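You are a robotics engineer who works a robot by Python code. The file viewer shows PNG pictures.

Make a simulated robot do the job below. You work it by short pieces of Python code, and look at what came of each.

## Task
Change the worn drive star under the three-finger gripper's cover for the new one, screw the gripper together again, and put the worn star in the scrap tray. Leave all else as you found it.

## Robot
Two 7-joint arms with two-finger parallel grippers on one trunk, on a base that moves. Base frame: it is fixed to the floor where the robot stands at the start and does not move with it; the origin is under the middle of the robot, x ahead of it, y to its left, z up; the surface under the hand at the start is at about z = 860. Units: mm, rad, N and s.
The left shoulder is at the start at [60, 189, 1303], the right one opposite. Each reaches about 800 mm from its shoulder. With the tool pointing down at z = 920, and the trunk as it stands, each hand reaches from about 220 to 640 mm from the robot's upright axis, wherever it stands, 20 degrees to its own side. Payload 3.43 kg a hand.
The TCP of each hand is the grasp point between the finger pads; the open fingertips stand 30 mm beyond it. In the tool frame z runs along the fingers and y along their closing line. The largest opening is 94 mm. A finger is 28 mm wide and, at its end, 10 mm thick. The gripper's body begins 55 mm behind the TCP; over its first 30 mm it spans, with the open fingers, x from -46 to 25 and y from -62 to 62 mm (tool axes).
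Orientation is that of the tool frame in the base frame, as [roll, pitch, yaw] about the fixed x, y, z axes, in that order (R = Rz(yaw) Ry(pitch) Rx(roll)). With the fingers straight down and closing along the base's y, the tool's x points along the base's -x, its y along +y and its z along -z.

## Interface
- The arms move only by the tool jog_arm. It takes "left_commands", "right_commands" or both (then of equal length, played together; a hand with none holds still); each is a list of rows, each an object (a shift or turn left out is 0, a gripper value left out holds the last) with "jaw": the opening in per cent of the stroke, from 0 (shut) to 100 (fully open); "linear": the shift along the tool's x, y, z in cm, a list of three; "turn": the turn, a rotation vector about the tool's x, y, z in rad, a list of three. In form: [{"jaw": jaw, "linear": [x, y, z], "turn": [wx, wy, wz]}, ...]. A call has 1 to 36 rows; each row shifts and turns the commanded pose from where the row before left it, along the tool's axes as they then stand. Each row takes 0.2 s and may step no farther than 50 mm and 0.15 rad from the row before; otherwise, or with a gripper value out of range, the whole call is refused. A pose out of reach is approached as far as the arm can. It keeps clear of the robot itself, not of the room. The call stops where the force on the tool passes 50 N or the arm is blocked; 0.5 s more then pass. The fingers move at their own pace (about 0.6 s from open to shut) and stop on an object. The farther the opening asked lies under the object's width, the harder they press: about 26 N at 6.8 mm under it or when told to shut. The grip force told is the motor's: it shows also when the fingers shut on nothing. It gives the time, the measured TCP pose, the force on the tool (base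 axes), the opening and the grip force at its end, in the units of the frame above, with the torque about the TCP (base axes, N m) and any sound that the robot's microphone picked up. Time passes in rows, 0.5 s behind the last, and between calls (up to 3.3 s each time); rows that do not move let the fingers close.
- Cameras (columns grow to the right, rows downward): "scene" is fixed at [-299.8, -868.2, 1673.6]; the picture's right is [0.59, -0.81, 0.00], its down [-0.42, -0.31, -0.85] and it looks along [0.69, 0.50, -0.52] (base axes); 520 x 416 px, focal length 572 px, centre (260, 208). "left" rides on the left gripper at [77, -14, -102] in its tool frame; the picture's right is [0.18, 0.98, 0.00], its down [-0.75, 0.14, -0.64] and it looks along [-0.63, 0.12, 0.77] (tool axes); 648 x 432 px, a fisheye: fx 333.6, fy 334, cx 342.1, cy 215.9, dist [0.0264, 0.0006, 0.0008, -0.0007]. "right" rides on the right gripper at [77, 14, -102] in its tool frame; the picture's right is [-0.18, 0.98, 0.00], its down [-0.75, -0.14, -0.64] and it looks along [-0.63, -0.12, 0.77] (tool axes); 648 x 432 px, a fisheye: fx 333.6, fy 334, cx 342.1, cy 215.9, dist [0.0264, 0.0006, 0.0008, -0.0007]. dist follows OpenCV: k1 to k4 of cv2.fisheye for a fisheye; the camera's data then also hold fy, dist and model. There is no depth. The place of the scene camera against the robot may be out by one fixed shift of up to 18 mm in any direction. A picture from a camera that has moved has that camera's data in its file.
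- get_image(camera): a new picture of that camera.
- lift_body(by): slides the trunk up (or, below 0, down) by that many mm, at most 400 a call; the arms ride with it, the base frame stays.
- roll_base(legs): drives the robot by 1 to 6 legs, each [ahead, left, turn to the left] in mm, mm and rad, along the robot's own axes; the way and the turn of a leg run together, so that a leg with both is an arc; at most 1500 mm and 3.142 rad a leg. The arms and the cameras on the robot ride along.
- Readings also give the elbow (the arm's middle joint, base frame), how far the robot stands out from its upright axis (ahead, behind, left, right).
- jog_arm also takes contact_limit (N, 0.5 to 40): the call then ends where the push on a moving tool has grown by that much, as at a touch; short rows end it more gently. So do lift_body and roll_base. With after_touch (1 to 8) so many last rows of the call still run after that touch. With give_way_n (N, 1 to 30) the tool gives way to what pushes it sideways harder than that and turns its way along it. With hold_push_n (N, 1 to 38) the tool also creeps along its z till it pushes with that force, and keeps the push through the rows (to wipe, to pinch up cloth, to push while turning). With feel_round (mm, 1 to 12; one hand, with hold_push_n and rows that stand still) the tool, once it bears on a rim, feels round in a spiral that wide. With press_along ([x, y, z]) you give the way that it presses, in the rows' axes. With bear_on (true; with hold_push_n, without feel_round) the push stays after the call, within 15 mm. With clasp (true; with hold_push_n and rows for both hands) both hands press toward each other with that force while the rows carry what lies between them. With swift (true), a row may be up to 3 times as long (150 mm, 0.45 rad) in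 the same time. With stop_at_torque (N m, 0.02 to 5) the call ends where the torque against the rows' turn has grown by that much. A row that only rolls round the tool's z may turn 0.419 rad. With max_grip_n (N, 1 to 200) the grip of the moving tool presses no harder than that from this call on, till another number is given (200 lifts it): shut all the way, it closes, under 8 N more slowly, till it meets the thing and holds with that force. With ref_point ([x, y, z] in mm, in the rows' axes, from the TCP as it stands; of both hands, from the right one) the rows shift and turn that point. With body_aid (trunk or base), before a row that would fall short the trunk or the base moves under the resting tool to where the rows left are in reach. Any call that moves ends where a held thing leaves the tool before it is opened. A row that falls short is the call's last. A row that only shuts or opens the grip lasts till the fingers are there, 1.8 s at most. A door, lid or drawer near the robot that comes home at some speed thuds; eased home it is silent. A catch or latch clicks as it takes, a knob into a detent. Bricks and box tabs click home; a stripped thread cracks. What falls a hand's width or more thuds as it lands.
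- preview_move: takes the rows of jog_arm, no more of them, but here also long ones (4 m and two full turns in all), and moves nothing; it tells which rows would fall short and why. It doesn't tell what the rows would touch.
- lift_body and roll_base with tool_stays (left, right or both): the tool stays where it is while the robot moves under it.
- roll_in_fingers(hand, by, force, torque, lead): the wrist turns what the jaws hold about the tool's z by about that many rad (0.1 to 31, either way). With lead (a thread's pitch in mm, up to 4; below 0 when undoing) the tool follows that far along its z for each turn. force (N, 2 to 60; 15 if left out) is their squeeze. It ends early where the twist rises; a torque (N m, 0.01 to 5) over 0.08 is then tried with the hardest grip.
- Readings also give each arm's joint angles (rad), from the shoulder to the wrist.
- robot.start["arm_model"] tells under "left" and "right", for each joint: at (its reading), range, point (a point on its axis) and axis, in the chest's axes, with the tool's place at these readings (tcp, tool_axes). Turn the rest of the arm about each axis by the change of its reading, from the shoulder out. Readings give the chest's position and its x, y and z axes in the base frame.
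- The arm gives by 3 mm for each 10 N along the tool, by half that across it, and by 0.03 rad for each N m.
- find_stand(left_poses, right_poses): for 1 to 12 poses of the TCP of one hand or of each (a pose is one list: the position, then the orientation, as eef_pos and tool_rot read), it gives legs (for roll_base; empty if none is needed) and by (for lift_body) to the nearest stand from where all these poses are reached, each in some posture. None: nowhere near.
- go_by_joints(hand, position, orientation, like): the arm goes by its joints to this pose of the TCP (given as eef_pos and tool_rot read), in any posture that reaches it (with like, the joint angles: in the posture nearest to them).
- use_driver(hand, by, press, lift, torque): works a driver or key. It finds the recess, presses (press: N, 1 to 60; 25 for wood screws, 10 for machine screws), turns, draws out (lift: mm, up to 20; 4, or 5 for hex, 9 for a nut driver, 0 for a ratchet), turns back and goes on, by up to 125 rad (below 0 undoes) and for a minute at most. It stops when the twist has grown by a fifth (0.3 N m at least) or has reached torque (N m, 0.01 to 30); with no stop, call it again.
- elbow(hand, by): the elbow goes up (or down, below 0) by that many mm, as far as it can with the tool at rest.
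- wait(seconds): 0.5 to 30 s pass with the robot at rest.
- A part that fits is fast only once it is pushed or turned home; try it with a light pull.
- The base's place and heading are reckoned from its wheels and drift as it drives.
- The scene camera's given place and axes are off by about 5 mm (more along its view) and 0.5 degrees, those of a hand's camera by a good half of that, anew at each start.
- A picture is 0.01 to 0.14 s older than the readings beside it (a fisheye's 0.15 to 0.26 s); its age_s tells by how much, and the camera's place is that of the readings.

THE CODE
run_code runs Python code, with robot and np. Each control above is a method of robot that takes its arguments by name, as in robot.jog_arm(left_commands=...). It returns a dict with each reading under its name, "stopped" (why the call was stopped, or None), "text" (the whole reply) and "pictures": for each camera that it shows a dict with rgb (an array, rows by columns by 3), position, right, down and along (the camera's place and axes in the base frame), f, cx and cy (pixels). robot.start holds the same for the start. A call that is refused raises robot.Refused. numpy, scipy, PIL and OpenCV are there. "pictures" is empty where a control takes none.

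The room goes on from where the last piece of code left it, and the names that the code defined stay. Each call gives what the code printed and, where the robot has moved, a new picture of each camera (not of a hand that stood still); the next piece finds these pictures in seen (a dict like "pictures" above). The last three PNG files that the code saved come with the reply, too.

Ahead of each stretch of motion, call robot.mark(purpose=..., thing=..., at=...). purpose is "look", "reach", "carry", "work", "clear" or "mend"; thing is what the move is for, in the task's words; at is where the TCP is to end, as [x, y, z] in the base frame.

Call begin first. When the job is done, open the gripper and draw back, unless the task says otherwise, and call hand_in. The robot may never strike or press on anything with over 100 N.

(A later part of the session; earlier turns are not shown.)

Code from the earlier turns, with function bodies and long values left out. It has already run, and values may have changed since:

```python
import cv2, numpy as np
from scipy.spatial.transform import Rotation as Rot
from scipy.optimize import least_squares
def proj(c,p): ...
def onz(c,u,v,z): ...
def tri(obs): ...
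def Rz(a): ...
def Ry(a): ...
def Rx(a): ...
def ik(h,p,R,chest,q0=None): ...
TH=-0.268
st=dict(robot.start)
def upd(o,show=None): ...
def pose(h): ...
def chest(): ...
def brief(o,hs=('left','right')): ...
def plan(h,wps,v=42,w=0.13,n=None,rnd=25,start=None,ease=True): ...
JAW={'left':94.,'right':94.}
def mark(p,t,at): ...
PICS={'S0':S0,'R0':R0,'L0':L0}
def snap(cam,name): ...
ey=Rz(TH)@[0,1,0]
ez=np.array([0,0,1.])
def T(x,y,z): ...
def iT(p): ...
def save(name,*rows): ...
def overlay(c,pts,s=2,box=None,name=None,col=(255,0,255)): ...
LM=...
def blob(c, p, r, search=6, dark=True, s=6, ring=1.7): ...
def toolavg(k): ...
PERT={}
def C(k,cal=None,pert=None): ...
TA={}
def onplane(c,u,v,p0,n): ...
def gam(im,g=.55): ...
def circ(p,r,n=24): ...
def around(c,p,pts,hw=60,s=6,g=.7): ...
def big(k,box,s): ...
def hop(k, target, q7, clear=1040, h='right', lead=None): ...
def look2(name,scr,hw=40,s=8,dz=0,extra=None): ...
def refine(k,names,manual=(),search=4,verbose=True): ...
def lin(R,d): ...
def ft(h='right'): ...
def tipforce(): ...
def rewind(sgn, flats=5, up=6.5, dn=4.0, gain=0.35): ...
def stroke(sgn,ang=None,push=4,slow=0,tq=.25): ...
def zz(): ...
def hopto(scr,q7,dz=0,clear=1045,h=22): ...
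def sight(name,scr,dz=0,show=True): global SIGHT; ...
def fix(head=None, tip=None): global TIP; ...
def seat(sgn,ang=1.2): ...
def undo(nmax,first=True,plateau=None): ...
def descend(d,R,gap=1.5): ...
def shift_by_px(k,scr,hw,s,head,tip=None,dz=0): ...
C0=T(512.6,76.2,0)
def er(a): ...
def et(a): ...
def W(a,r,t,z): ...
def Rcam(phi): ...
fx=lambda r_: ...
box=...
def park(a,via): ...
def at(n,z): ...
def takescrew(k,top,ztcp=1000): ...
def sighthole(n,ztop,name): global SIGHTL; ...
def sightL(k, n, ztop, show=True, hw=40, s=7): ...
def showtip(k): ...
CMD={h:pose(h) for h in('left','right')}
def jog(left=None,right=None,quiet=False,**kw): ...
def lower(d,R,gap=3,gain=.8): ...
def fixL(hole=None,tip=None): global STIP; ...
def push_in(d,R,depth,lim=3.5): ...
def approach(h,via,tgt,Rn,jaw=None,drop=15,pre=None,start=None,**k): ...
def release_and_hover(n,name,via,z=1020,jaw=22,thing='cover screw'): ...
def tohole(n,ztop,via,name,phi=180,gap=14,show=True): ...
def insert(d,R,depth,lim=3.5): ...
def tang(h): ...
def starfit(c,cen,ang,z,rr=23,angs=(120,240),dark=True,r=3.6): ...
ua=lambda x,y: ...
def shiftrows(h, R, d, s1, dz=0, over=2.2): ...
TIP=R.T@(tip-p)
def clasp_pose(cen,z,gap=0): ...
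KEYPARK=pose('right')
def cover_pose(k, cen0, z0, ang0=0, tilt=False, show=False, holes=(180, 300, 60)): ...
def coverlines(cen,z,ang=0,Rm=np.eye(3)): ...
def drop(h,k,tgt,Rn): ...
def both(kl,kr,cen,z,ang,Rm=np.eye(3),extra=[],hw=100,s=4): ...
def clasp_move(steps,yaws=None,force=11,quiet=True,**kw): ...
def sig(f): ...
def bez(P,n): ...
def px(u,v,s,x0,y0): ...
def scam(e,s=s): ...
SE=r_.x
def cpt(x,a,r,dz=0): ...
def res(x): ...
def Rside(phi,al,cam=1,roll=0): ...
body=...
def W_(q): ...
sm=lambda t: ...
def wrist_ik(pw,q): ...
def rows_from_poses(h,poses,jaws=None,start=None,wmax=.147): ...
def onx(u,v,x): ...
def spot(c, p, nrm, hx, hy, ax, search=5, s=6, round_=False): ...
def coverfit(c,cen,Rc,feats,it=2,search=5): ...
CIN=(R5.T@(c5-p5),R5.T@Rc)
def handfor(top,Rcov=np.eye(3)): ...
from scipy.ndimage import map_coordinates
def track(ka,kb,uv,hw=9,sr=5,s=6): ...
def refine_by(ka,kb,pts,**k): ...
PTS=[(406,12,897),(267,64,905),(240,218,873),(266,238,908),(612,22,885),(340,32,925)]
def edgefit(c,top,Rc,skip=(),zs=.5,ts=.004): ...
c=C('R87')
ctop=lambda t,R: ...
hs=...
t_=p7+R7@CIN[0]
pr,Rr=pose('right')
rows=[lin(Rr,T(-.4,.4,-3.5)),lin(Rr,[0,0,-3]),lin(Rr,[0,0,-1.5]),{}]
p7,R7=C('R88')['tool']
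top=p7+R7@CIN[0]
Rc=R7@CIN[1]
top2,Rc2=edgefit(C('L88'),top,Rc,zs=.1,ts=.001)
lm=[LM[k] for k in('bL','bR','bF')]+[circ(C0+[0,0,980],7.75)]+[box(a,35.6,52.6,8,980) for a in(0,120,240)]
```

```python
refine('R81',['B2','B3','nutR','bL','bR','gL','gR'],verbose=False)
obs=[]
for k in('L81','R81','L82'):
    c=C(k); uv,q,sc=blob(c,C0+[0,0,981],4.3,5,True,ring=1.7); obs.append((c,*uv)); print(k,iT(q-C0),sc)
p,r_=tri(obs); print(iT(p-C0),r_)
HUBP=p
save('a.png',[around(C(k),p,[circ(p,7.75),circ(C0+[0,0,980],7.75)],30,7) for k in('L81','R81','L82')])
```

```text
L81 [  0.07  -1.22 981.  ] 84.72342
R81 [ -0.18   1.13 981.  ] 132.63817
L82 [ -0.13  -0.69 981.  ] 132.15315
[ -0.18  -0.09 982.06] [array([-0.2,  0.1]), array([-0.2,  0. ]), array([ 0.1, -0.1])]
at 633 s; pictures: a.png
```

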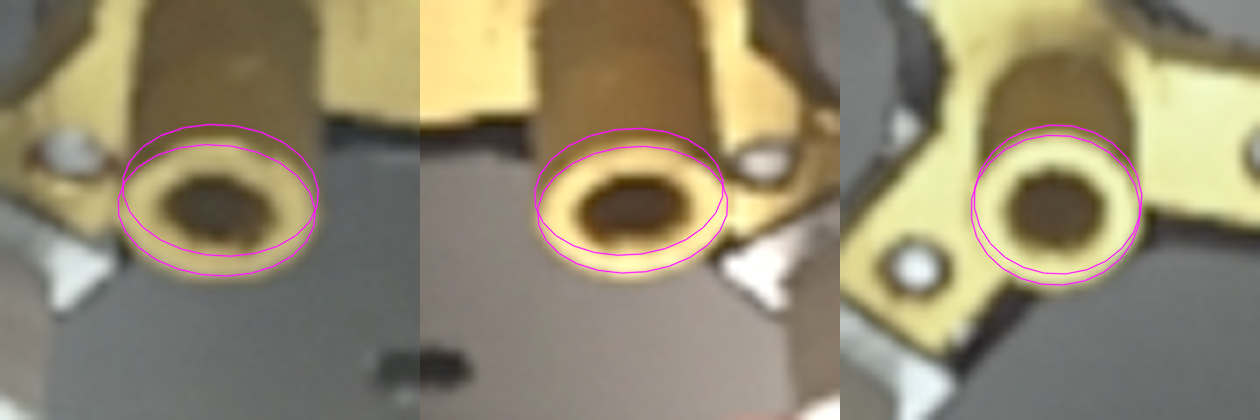

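```python
cand=[]
for k in PICS:
    if k[0] in 'LR' and k in PERT:
        c=C(k); u,v=proj(c,HUBP); d=np.linalg.norm(c['position']-HUBP)
        if 15<u<630 and 12<v<250 and d<230: cand.append((k,round(d),iT(c['position']-HUBP).round().tolist()))
print(cand)
ks=[x[0] for x in cand]
ims=[]
for k in ks:
    im=around(C(k),HUBP,[circ(HUBP,7.75)],25,4).copy(); cv2.putText(im,k,(3,16),0,.55,(0,255,0),2); ims.append(im)
while len(ims)%7: ims.append(np.zeros_like(ims[0]))
save('a.png',*[ims[i:i+7] for i in range(0,len(ims),7)])
```

```text
[('L36', 215, [-62.0, 79.0, 190.0]), ('L41', 217, [-39.0, -93.0, 192.0]), ('L44', 197, [-50.0, -12.0, 191.0]), ('L61', 162, [-76.0, -10.0, 143.0]), ('L69', 163, [-72.0, -15.0, 146.0]), ('L70', 149, [-76.0, -13.0, 127.0]), ('L71', 137, [-75.0, -13.0, 114.0]), ('L81', 183, [-15.0, 137.0, 121.0]), ('R81', 190, [-11.0, -142.0, 125.0]), ('L82', 216, [-14.0, 97.0, 192.0]), ('L85', 215, [-14.0, 94.0, 192.0]), ('L86', 215, [-14.0, 94.0, 192.0]), ('R87', 178, [-19.0, -175.0, 27.0]), ('L87', 215, [-14.0, 95.0, 192.0]), ('L88', 215, [-14.0, 95.0, 192.0])]
at 633 s; pictures: a.png
```

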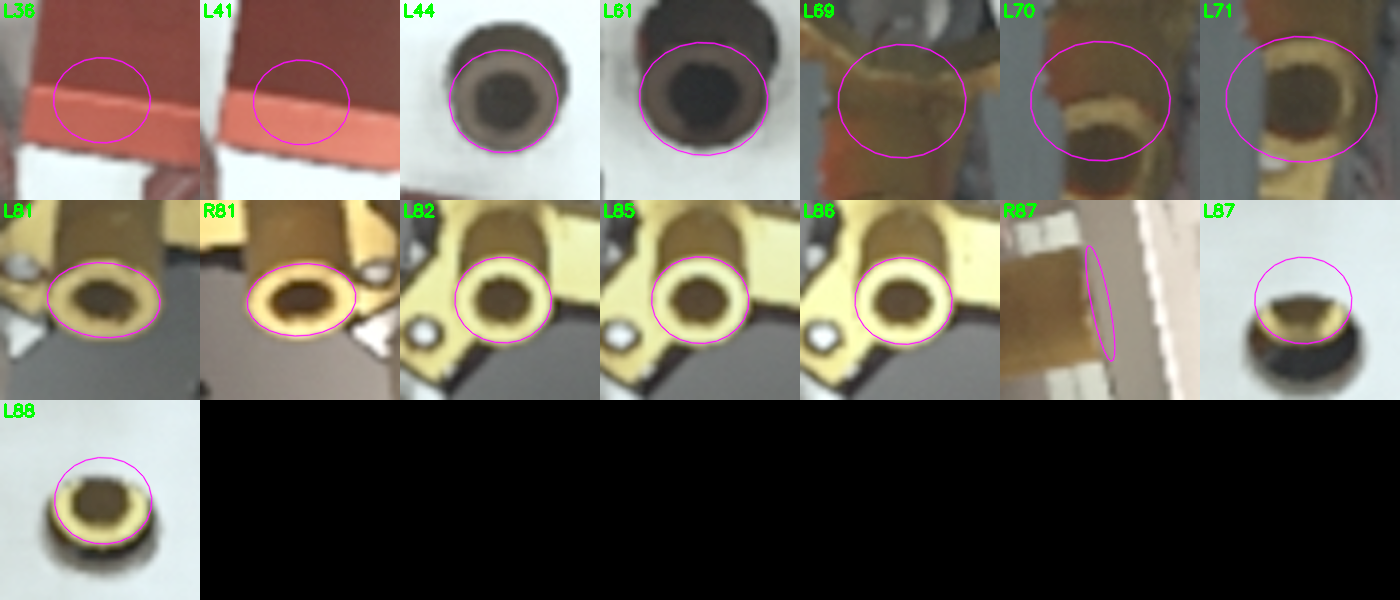

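```python
pr,Rr=pose('right')
mark('carry','cover',pr-[0,0,12])
rows=[lin(Rr,T(-.1,.8,-.5))]+[lin(Rr,[0,0,-2])]*7
o=jog(None,rows,contact_limit=3); ft()
p7,R7=pose('right'); print('top',iT(p7+R7@CIN[0]-C0))
snap('right','R89'); snap('left','L89')
save('a.png',[big('R89',(190,0,430,240),3),big('L89',(220,0,460,240),3)])
```

```text
t 635.1 stopped: stopped in row 8 (right hand): the force on the tool changed by as much as was asked; the commanded pose now lies on the row's line, as far along as the tool got
  right [540.1, -130.4, 974.5] [1.569, -0.003, 3.045] F [0.6, 1.1, 0.2] T [-0.07, -0.07, -0.03] open 5.9 26.0 q [-0.023, 1.508, 0.314, 1.157, -1.728, -1.597, 1.73]
  > right joints allow a turn about the tool's z of: [1.222, -5.061]
  > stopped in row 8 (right hand): the force on the tool changed by as much as was asked; the commanded pose now lies on the row's line, as far along as the tool got
   F tool [-0.49  0.2   1.15] T tool [ 0.06 -0.03 -0.08] q7 1.73 z 974.5 open 5.9
top [ -0.03  -0.57 977.71]
at 635 s; pictures: scene, right, a.png
```

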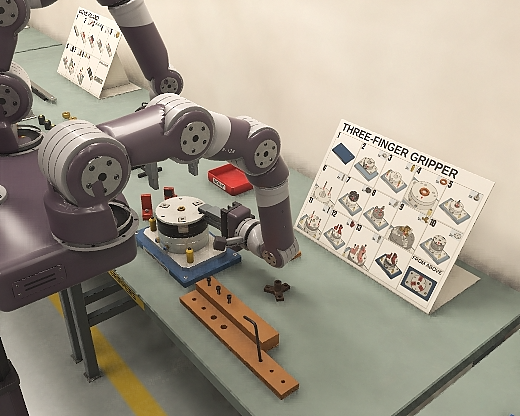

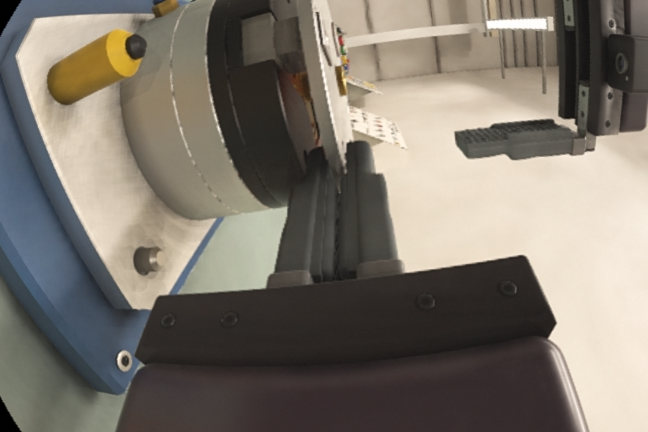

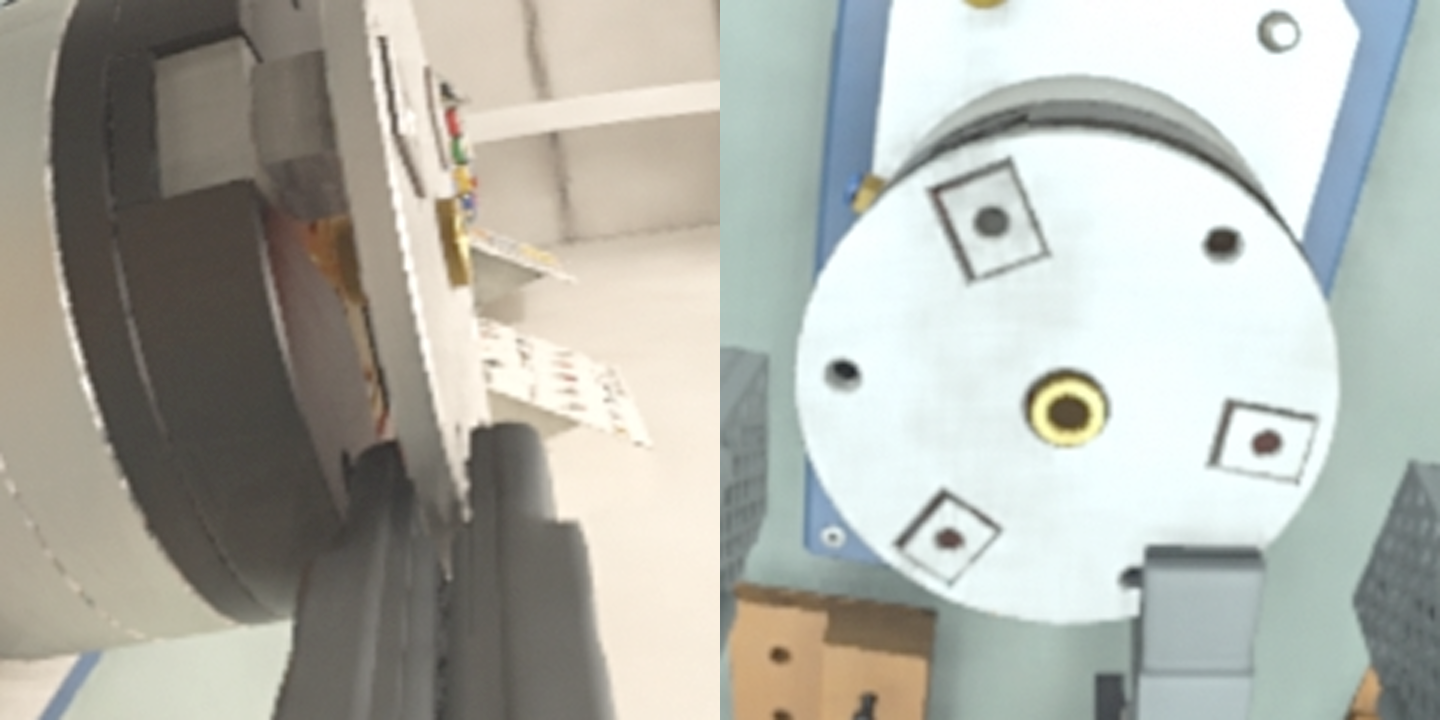

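```python
pr,Rr=pose('right')
mark('clear','cover',pr-Rr[:,2]*42+[0,0,3])
rows=[{'linear':[0,.3,0],'jaw':12/.94},{'linear':[0,.03,0]},{'linear':[0,0,-.5]},{'linear':[0,0,-.8]},{'linear':[0,0,-.7]},{'linear':[0,0,-.5]},{'linear':[0,0,-.7]},{'linear':[0,0,-1.]},{}]
o=jog(None,rows); ft()
snap('right','R90'); snap('left','L90')
save('a.png',[big('R90',(190,0,430,240),3),big('L90',(220,0,460,240),3)])
```

```text
t 637.2 stopped: None
  right [536.0, -171.2, 978.9] [1.569, -0.003, 3.045] F [0.0, 0.5, -0.2] T [0.0, -0.01, -0.04] open 11.9 0.1 q [0.082, 1.513, 0.298, 1.136, -1.829, -1.621, 1.758]
  > right joints allow a turn about the tool's z of: [1.222, -5.061]
   e r [-0.32  0.96  1.18] [0. 0. 0.]
   F tool [ 0.05 -0.2   0.5 ] T tool [-0.   -0.04 -0.01] q7 1.758 z 978.9 open 11.9
at 637 s; pictures: scene, right, a.png
```

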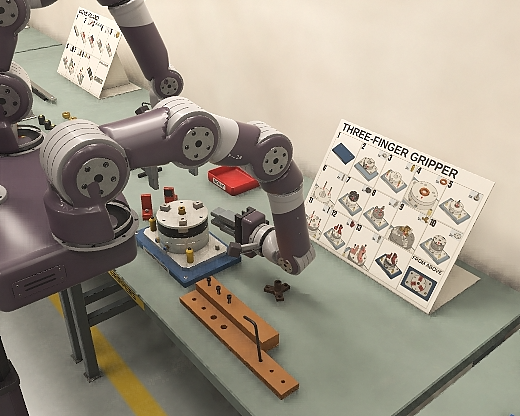

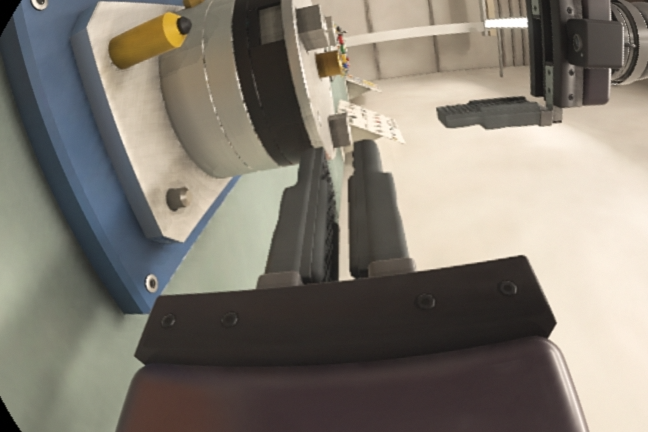

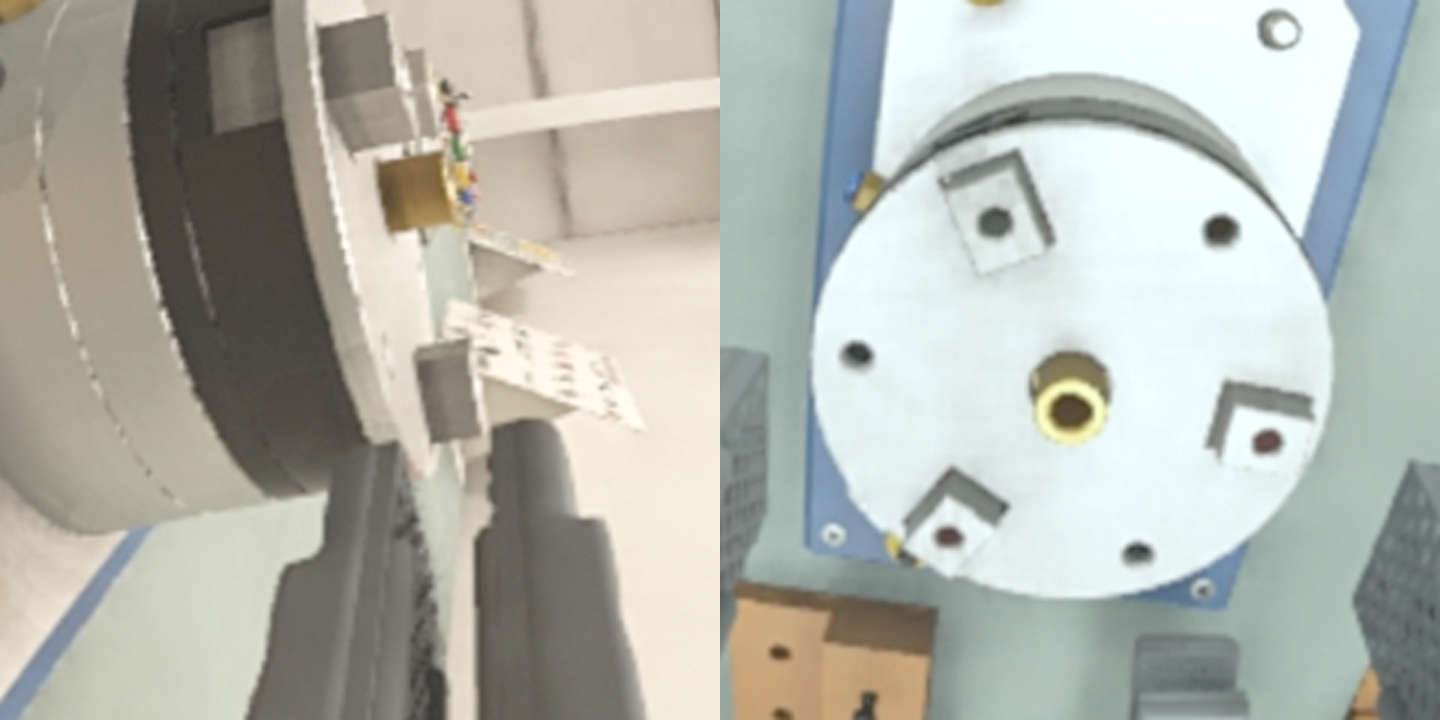

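```python
refine('L90',['B2','B3','bL','bR','bF'],search=5)
c=C('L90')
for a,nm in((180,'gN'),(60,'gL'),(300,'gR')):
    uv,q,sc=blob(c,W(a,48.55,0,967.5),3.3,4,True); print(nm,iT(q-LM[nm]),sc)
top2,Rc2=edgefit(c,C0+[0,0,967.5],np.eye(3),zs=.02,ts=.0005)
print('by picture',iT(top2-C0),iT(Rot.from_matrix(Rc2).as_rotvec())*1000)
save('a.png',[around(c,W(a,48.55,0,967.5),[circ(W(a,48.55,0,967.5),3.3),circ(W(a,48.55,0,961.5),3.3)],14,14) for a in(180,60,300)])
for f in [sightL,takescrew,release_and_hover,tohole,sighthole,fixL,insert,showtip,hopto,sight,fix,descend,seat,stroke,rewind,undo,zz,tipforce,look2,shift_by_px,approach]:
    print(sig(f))
```

```text
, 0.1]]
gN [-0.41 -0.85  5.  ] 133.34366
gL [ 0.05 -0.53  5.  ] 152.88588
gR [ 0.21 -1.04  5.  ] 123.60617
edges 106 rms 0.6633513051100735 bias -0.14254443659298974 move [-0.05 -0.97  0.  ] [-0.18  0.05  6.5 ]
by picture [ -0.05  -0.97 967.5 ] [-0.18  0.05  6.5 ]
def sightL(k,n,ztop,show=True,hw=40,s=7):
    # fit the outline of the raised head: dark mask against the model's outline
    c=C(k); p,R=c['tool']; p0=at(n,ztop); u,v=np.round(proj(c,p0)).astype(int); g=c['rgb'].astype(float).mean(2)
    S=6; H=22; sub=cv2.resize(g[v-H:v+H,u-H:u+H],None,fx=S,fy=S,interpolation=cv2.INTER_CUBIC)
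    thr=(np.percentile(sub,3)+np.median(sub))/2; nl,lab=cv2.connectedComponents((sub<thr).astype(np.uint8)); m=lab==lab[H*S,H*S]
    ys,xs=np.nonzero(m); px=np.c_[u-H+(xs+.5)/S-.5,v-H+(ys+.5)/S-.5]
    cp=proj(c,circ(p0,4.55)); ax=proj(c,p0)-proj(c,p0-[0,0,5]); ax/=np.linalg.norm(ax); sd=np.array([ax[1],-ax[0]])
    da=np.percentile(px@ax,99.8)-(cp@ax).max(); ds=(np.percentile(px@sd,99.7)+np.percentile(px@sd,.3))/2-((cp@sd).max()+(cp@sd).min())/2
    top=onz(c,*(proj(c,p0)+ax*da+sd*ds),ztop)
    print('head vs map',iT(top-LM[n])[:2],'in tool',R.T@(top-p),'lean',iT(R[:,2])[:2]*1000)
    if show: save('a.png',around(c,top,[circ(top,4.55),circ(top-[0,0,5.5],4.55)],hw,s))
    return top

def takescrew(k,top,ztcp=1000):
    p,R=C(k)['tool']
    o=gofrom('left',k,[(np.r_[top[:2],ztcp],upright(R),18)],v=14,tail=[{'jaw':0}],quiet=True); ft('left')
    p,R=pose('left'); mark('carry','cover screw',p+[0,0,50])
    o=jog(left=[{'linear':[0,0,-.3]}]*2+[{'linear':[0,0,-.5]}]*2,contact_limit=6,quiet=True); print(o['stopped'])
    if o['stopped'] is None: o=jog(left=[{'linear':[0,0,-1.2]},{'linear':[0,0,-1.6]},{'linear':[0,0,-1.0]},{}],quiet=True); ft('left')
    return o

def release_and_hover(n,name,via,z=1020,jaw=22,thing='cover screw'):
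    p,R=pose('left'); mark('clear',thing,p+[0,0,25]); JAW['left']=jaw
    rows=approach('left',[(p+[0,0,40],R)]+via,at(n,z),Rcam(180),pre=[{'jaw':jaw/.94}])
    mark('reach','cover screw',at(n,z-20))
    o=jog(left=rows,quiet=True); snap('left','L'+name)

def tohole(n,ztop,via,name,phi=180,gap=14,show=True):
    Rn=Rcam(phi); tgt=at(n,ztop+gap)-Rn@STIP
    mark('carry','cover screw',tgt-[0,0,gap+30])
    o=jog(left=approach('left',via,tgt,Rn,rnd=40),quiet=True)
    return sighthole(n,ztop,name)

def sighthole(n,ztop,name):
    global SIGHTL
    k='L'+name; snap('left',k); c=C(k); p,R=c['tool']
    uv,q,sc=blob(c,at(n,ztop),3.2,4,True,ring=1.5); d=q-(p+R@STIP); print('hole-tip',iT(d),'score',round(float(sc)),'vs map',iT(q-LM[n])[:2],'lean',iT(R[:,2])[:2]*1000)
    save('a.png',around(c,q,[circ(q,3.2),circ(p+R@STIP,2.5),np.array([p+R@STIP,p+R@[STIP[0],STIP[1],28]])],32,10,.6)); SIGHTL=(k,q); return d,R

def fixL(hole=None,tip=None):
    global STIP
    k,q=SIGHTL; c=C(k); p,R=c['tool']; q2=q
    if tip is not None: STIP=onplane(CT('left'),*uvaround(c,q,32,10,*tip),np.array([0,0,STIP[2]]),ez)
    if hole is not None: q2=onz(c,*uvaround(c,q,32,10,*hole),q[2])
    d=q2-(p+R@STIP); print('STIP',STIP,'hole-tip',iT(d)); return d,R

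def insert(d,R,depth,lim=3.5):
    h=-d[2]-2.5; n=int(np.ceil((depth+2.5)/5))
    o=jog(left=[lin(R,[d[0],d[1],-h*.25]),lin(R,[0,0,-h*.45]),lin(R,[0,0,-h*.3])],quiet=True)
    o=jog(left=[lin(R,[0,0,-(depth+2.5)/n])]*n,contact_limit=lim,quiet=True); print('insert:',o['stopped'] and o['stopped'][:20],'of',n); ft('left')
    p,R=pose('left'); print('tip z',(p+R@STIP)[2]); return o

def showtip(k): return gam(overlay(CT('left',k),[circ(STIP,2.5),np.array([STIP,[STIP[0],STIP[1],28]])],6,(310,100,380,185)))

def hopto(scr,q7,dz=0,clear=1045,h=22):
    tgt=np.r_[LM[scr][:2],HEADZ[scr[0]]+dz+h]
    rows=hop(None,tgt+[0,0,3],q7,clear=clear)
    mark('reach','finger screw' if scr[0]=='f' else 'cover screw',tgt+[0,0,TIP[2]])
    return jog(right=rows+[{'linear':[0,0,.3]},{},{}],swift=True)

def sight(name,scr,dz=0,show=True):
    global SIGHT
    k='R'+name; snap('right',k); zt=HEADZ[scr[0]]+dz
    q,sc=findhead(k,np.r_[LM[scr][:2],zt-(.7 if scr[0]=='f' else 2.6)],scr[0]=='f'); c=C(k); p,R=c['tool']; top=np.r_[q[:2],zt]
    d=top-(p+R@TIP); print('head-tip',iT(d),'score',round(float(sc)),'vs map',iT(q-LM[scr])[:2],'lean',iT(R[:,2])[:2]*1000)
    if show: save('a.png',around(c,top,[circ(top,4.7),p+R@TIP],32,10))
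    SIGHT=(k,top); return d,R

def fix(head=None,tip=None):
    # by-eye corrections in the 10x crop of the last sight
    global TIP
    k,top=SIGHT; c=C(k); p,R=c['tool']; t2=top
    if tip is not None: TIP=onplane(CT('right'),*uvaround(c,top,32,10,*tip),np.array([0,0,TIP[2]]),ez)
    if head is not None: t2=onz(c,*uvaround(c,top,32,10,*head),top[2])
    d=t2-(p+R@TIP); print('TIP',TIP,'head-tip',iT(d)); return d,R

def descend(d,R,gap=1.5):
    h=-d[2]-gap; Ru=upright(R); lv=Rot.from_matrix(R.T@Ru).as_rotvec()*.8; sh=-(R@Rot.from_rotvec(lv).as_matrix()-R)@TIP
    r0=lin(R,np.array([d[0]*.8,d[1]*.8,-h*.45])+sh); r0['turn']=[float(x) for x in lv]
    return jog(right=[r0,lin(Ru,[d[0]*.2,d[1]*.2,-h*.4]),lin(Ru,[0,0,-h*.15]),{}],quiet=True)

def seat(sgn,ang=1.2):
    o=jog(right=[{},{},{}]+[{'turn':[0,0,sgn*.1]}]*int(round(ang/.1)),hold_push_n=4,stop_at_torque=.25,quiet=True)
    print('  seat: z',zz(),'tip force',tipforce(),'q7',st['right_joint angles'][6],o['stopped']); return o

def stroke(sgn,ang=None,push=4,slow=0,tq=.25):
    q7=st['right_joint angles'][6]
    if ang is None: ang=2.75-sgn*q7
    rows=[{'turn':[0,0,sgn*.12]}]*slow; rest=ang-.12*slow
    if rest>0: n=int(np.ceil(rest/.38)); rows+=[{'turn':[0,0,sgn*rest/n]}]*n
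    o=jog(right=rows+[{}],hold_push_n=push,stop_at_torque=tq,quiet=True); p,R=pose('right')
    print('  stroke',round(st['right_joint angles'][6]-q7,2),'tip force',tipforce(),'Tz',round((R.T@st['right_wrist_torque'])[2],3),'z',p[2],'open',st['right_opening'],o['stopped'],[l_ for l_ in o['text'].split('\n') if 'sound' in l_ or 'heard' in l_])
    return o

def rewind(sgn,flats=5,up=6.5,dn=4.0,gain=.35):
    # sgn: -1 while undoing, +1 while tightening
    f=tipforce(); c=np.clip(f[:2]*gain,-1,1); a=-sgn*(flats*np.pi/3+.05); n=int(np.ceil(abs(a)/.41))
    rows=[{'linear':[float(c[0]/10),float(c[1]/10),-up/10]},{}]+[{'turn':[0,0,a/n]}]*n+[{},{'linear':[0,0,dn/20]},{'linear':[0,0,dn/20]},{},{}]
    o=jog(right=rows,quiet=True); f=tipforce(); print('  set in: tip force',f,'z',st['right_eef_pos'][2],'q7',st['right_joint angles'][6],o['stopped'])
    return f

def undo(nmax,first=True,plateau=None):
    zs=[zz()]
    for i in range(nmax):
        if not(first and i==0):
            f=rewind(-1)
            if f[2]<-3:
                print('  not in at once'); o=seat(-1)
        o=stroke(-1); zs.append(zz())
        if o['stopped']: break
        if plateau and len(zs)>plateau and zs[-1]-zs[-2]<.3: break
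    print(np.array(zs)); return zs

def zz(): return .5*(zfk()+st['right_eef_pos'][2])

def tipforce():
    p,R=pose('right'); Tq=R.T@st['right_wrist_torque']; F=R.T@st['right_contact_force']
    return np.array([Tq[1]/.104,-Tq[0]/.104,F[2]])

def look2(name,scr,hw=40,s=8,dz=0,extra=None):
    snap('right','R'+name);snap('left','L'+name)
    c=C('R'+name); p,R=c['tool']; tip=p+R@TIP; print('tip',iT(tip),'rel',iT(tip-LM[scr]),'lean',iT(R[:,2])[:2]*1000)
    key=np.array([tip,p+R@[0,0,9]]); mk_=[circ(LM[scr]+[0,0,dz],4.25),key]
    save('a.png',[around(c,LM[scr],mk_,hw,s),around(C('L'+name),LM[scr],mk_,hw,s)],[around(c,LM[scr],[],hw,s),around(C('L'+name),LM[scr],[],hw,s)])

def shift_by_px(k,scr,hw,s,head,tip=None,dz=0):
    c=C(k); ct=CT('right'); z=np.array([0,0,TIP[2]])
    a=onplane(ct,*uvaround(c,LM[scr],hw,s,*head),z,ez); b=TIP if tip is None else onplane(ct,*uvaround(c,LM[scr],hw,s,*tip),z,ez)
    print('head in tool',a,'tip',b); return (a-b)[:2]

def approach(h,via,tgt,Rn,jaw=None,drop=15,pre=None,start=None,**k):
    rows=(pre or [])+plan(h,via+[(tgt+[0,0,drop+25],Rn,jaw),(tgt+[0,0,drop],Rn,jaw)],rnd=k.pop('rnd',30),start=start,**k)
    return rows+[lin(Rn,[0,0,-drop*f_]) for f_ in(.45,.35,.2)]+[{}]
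at 637 s; pictures: a.png
```

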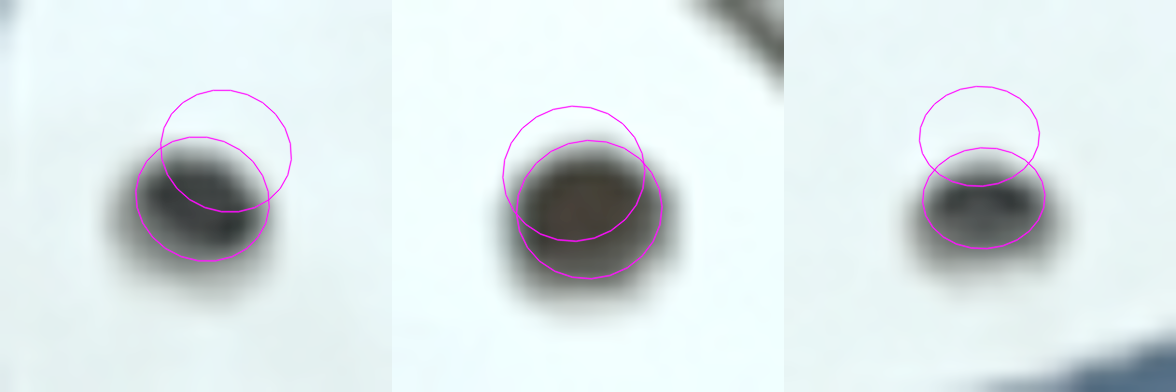

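```python
print(iT(KEYPARK[0]),[iT(KEYPARK[1][:,i]).round(3) for i in range(3)],TIP)
acc=np.mean([robot.get_image(camera='scene')['pictures']['scene']['rgb'].astype(float) for _ in range(8)],axis=0).astype(np.uint8)
s=snap('scene','S90'); s['rgb']=acc; cs=scam(SE,s)
def keylines(tip,ax,sh,Lk=97,Sk=33): 
    b=tip+ax*Lk; return [np.array([tip,b,b+sh*Sk])]
ax=iT(ez)*0+np.cos(.105)*ez+np.sin(.105)*ey; sh=np.cos(.105)*ey-np.sin(.105)*ez
ktip=np.r_[LM['end1'][:2],863]-ey*.8
save('a.png',overlay(cs,keylines(ktip,ax,sh),12,(230,305,280,370)))
ch=chest(); qn=np.array(st['right_joint angles'])
Rk=Rz(TH)@Rx(-.105)@Rz(-TH)@Rcam(270); print(iT(Rk[:,2]))
pk=ktip-Rk@TIP; print(iT(pk))
for z in(0,50,80):
    q,e=ik('right',pk-Rk[:,2]*z,Rk,ch,np.array([-.2,.5,.7,1.6,.3,.2,-1.8])); print(z,q.round(2),e)
print([ (k,[n_ for n_ in PICS if n_.startswith('R7')]) for k in (0,)])
```

```text
[ 421.6  -327.97  969.  ] [array([ 0., -1., -0.]), array([-1., -0.,  0.]), array([-0.,  0., -1.])] [  0.46  -0.7  105.97]
[-0.   -0.1  -0.99]
[ 421.26 -317.73  968.34]
0 [ 0.45 -0.07  1.61  1.39 -0.53  0.19 -1.51] 0.0032677188560854132
50 [ 0.43 -0.13  1.37  1.68 -0.48  0.21 -1.54] 0.002727108200582703
80 [ 0.42 -0.13  1.19  1.83 -0.44  0.22 -1.57] 0.0023147856082547996
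[(0, ['R7', 'R72', 'R73', 'R74', 'R75', 'R76', 'R77', 'R78'])]
at 637 s; pictures: a.png
```

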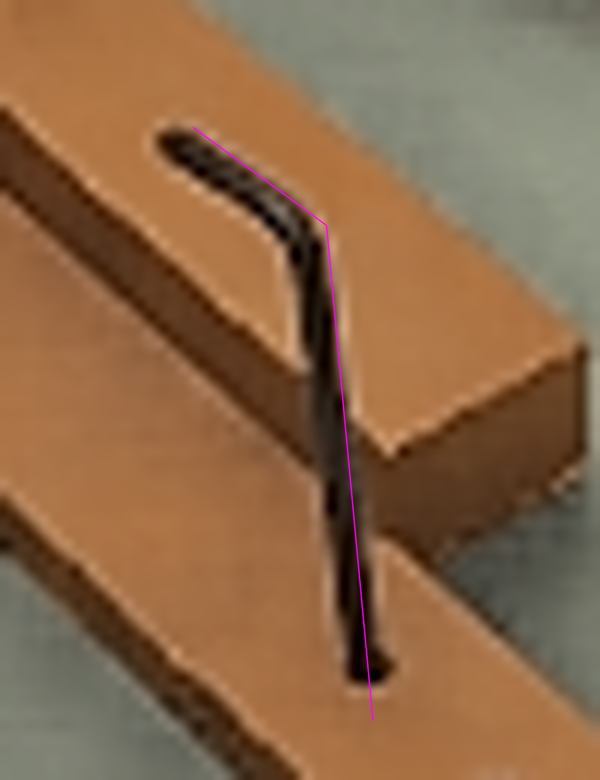

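```python
ch=chest(); qn=np.array(st['right_joint angles'])
Rk=Rz(TH)@Rx(-.14)@Rz(-TH)@Rcam(270); pk=ktip-Rk@TIP; pkh=pk-Rk[:,2]*62
qK,e=ik('right',pkh,Rk,ch,np.array([.3,.1,.8,1.8,-.3,.2,-1.6])); print(iT(pkh),qK.round(2),e)
def simj(qa,qb,n=9):
    for s_ in np.linspace(0,1,n):
        p_,R_=W_(qa+(qb-qa)*s_); B=np.array([iT(x) for x in body@R_.T+p_]); print('  ',round(s_,2),iT(p_).round(),'z',iT(R_[:,2]).round(2),'minz',B[:,2].min().round(),'xmax',B[:,0].max().round(),'ymax',B[:,1].max().round())
simj(qn,qK)
pB=T(530,-235,1040); RB=Rside(95,52,1); qB,e=ik('right',pB,RB,ch,qn); print(qB.round(2),e)
simj(qB,qK)
```

```text
[ 421.26 -305.4  1029.26] [ 0.38 -0.16  1.33  1.74 -0.64  0.22 -1.34] 0.001672732715862652
   0.0 [562. -24. 980.] z [-0.17  0.99  0.  ] minz 918.0 xmax 622.0 ymax 8.0
   0.12 [608. -39. 985.] z [ 0.06  0.98 -0.2 ] minz 930.0 xmax 671.0 ymax -4.0
   0.25 [643. -72. 990.] z [ 0.26  0.89 -0.38] minz 953.0 xmax 700.0 ymax -32.0
   0.38 [ 659. -117.  996.] z [ 0.42  0.72 -0.55] minz 961.0 xmax 706.0 ymax -75.0
   0.5 [ 653. -170. 1002.] z [ 0.5  0.5 -0.7] minz 970.0 xmax 694.0 ymax -130.0
   0.62 [ 623. -222. 1008.] z [ 0.49  0.28 -0.82] minz 969.0 xmax 663.0 ymax -167.0
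   0.75 [ 571. -266. 1014.] z [ 0.39  0.07 -0.92] minz 975.0 xmax 617.0 ymax -204.0
   0.88 [ 501. -295. 1021.] z [ 0.22 -0.07 -0.97] minz 986.0 xmax 557.0 ymax -233.0
   1.0 [ 421. -305. 1029.] z [ 0.   -0.14 -0.99] minz 998.0 xmax 483.0 ymax -248.0
[ 0.47  0.78  0.33  1.76 -2.36 -0.83  1.88] 0.000825978586918136
   0.0 [ 530. -235. 1040.] z [-0.05  0.61 -0.79] minz 1000.0 xmax 585.0 ymax -195.0
   0.12 [ 554. -238. 1042.] z [ 0.12  0.55 -0.83] minz 1001.0 xmax 610.0 ymax -198.0
   0.25 [ 568. -250. 1044.] z [ 0.25  0.44 -0.86] minz 1005.0 xmax 623.0 ymax -206.0
   0.38 [ 571. -266. 1045.] z [ 0.33  0.31 -0.89] minz 1011.0 xmax 624.0 ymax -210.0
   0.5 [ 561. -284. 1045.] z [ 0.36  0.17 -0.92] minz 1008.0 xmax 613.0 ymax -218.0
   0.62 [ 539. -300. 1043.] z [ 0.33  0.04 -0.94] minz 1005.0 xmax 594.0 ymax -230.0
   0.75 [ 507. -311. 1039.] z [ 0.25 -0.07 -0.97] minz 1003.0 xmax 565.0 ymax -240.0
   0.88 [ 466. -313. 1034.] z [ 0.14 -0.13 -0.98] minz 999.0 xmax 528.0 ymax -246.0
   1.0 [ 421. -305. 1029.] z [ 0.   -0.14 -0.99] minz 998.0 xmax 483.0 ymax -248.0
at 637 s; pictures: none, as the robot has not moved
```

```python
mark('reach','hex key',pk)
o=upd(robot.go_by_joints(hand='right',position=[float(x) for x in pkh],orientation=[float(x) for x in Rot.from_matrix(Rk).as_euler('xyz')],like=[float(x) for x in qK]))
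brief(o,['right']); CMD['right']=pose('right')
snap('right','R91')
```

```text
t 640.4 stopped: None
  right [324.5, -406.7, 1028.8] [3.14, -0.137, -1.839] F [0.6, 0.6, 0.1] T [0.0, 0.01, -0.03] open 11.9 0.1 q [0.382, -0.14, 1.304, 1.758, -0.66, 0.209, -1.316]
at 640 s; pictures: scene, right
```

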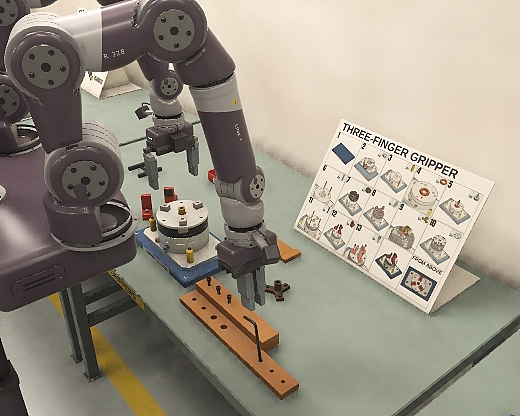

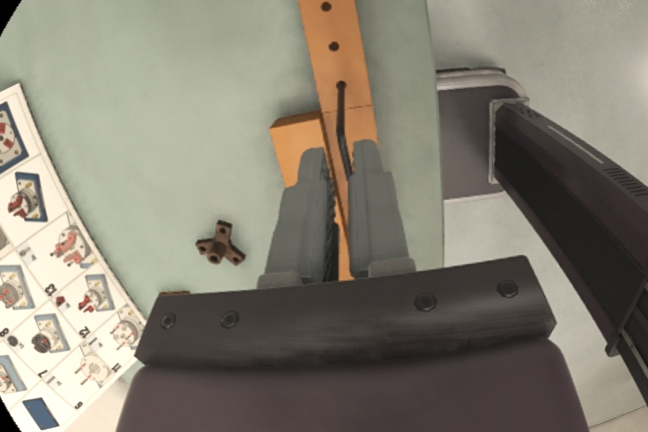

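```python
refine('R91',['end2','end3'])
save('a.png',overlay(C('R91'),[LM['end1'],LM['end2']],9,(305,70,385,190)))
```

```text
R91 end2 [0.1  0.49] 70 True; 
R91 pert [-0.17 -0.35 -0.02] [-0.23  0.12 -0.02] res [[0.0, -0.1]]
at 640 s; pictures: a.png
```

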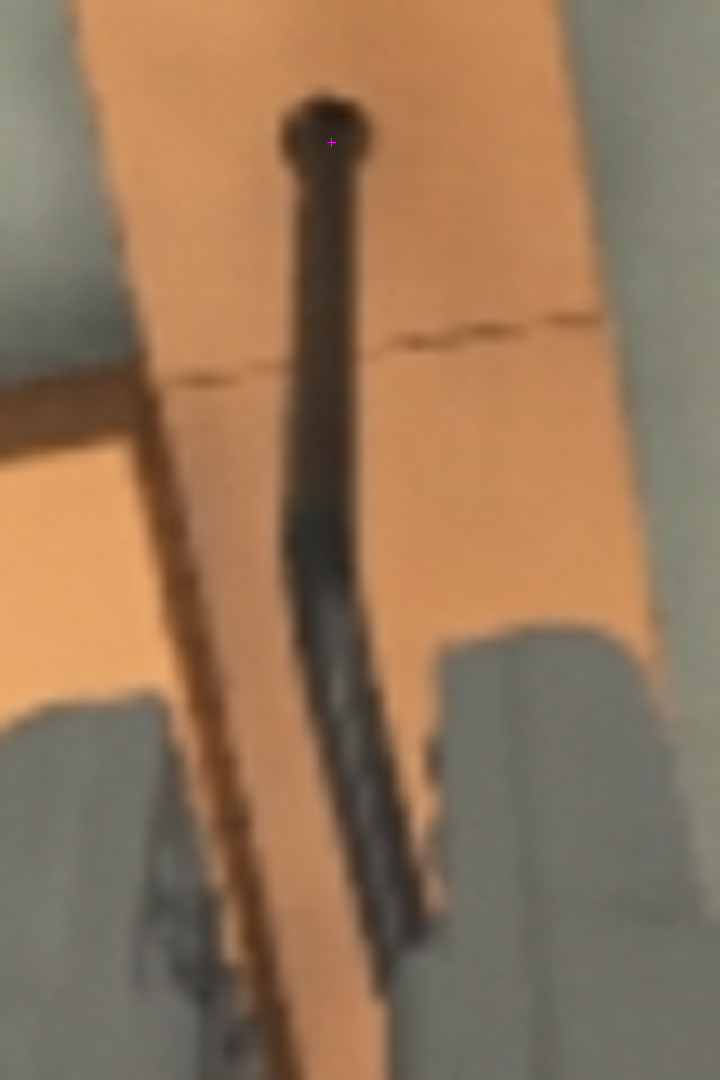

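```python
cr=C('R91')
def dist2line(c,uv,a,b):
    A,B=proj(c,np.array([a,b])); t=(B-A)/np.linalg.norm(B-A); return (uv-A)@np.array([-t[1],t[0]])
def keypose(x):
    R=Rz(TH)@Rx(-x[2])@Ry(x[3])@Rz(x[4]); hole=LM['end1']+T(x[0],x[1],0); ax=R[:,2]; sh=R[:,1]; bend=hole+ax*x[5]
    return hole,ax,sh,bend
LS=[px(*u,12,230,305) for u in[(364,660),(345,530),(323,380),(310,285)]]; SS=[px(*u,12,230,305) for u in[(255,190),(215,164),(180,143)]]
LR=[px(*u,9,305,70) for u in[(327,200),(324,330),(321,420),(318,520)]]; SR=[px(*u,9,305,70) for u in[(340,700),(368,820),(395,920)]]
def res(x):
    hole,ax,sh,bend=keypose(x)
    r=[dist2line(cs,u,hole,bend)/.25 for u in LS]+[dist2line(cs,u,bend,bend+sh*30)/.3 for u in SS]+[dist2line(cr,u,hole,bend)/.2 for u in LR]+[dist2line(cr,u,bend,bend+sh*30)/.2 for u in SR]
    return np.r_[r,x[0]/.6,(x[1]-1)/.6]
r_=least_squares(res,[0,0,.1,0,0,86]); print(r_.x,r_.fun.round(1))
hole,ax,sh,bend=keypose(r_.x); print('bend',iT(bend),'ax',iT(ax),'sh',iT(sh),np.degrees(r_.x[2:5]))
kl=[np.array([hole-ax*10,bend,bend+sh*33])]
save('a.png',[overlay(cs,kl,12,(230,305,280,370)),overlay(cr,kl,6,(305,60,385,190))])
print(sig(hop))
```

```text
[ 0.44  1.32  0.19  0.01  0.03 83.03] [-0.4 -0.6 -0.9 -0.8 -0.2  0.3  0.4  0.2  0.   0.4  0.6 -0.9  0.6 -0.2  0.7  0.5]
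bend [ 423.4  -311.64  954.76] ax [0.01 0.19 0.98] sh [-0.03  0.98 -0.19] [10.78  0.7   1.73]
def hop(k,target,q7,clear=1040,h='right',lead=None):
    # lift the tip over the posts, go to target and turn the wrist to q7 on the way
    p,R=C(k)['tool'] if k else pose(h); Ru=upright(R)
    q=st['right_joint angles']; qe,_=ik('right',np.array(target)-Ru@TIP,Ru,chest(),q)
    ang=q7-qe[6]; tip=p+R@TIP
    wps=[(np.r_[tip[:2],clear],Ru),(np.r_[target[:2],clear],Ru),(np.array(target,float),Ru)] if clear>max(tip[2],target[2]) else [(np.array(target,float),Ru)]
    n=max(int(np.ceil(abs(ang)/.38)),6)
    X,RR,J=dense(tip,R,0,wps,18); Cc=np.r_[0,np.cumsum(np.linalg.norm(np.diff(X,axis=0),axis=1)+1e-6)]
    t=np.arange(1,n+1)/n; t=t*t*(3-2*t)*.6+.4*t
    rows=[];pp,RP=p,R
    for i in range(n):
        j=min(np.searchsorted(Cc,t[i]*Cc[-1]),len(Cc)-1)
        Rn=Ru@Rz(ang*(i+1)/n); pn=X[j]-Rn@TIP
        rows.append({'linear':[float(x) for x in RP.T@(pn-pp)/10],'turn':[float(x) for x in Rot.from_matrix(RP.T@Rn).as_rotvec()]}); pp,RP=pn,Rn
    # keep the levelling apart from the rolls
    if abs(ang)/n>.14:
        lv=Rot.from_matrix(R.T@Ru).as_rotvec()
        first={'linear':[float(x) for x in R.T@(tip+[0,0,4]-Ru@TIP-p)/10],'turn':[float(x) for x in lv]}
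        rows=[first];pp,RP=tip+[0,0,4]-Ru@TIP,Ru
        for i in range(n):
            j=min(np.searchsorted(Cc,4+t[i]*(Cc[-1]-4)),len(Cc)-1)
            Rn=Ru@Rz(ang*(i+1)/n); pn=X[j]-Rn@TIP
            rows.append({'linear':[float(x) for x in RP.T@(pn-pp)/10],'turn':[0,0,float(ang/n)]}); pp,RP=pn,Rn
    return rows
at 640 s; pictures: a.png
```

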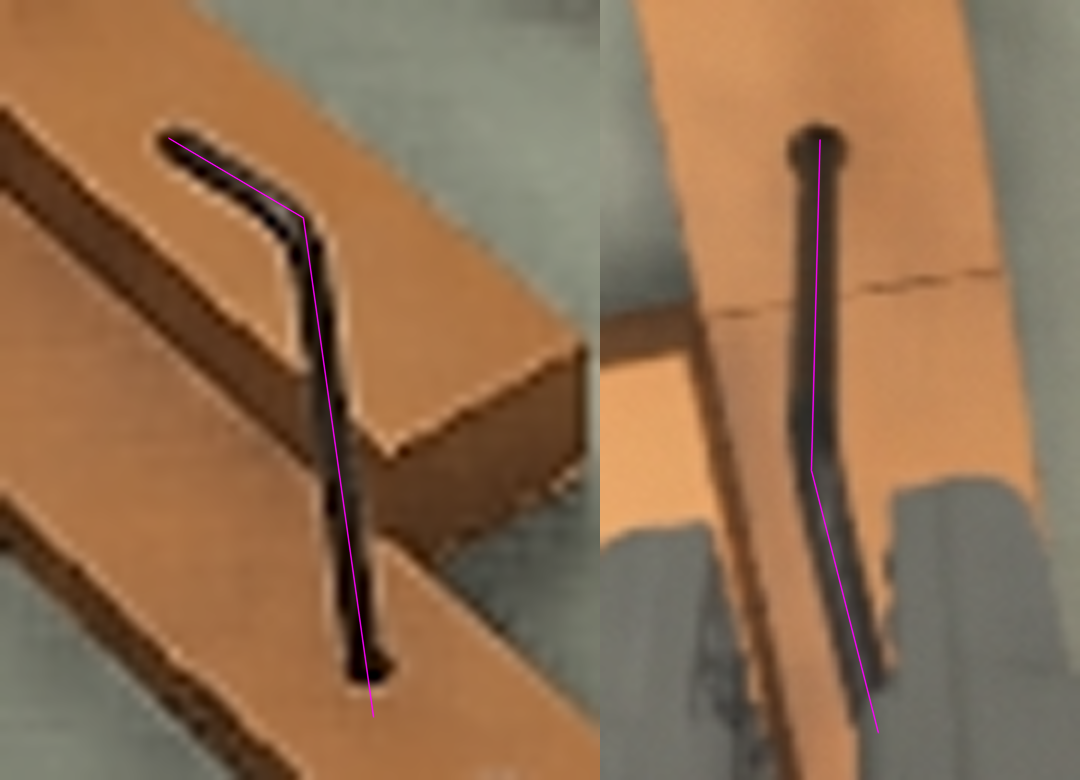

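```python
zk=-ax; xk=-sh; Rk=np.c_[xk,np.cross(zk,xk),zk]; ktip=hole-ax*10.3; pk=ktip+ax*104.5; print(iT(pk))
mark('reach','hex key and cover screw',pk)
JAW['right']=12
rr=plan('right',[(pk+ax*42,Rk,18),(pk+ax*20,Rk,18)],n=6)+[lin(Rk,-ax*d_) for d_ in(5,4,3)]
ll=approach('left',[(T(480,-60,1062),Rcam(150),40)],at('tall1',950),Rcam(180),jaw=22,rnd=50)
print(len(ll),len(rr))
rr=[{}]*(len(ll)-len(rr)-1)+rr
o=jog(ll,rr)
snap('right','R92'); snap('left','L92'); refine('R92',['end2','end3'])
cr2=C('R92'); p,R=cr2['tool']; print('key in tool: tip',R.T@(ktip-p),'bend',R.T@(bend-p))
save('a.png',[overlay(cr2,kl,6,(305,70,385,200)),big('L92',(290,70,420,200),6)])
```

```text
[ 423.54 -309.55  965.73]
19 9
t 644.8 stopped: None
  left [418.3, -223.0, 949.4] [3.138, 0.001, 2.874] F [-0.1, 0.1, 1.3] T [-0.01, 0.0, 0.01] open 21.9 0.1 q [-0.852, 0.728, 0.716, 1.386, -0.009, 0.316, 0.867]
  right [326.8, -409.0, 973.8] [3.122, -0.186, -1.81] F [0.3, 0.0, 0.3] T [0.0, 0.03, 0.0] open 17.6 0.1 q [0.335, -0.037, 1.501, 1.518, -1.045, 0.209, -0.911]
  > left joints allow a turn about the tool's z of: [3.84, -2.094]
  > right joints allow a turn about the tool's z of: [4.189, -3.665]
   e l [-0.33 -2.59 -1.08] [ 8. -3.  2.]
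   e r [-0.2   0.19  0.21] [ 2.  2. -2.]
R92 end2 [-0.42  0.4 ] 62 True; R92 end3 [-0.27  0.36] 62 True; 
R92 pert [ 0.21 -0.41  0.  ] [-0.18 -0.1   0.01] res [[-0.2, -0.0], [0.1, -0.0]]
key in tool: tip [ -0.33   0.39 113.05] bend [-0.5   0.52 19.72]
at 645 s; pictures: scene, right, left, a.png
```

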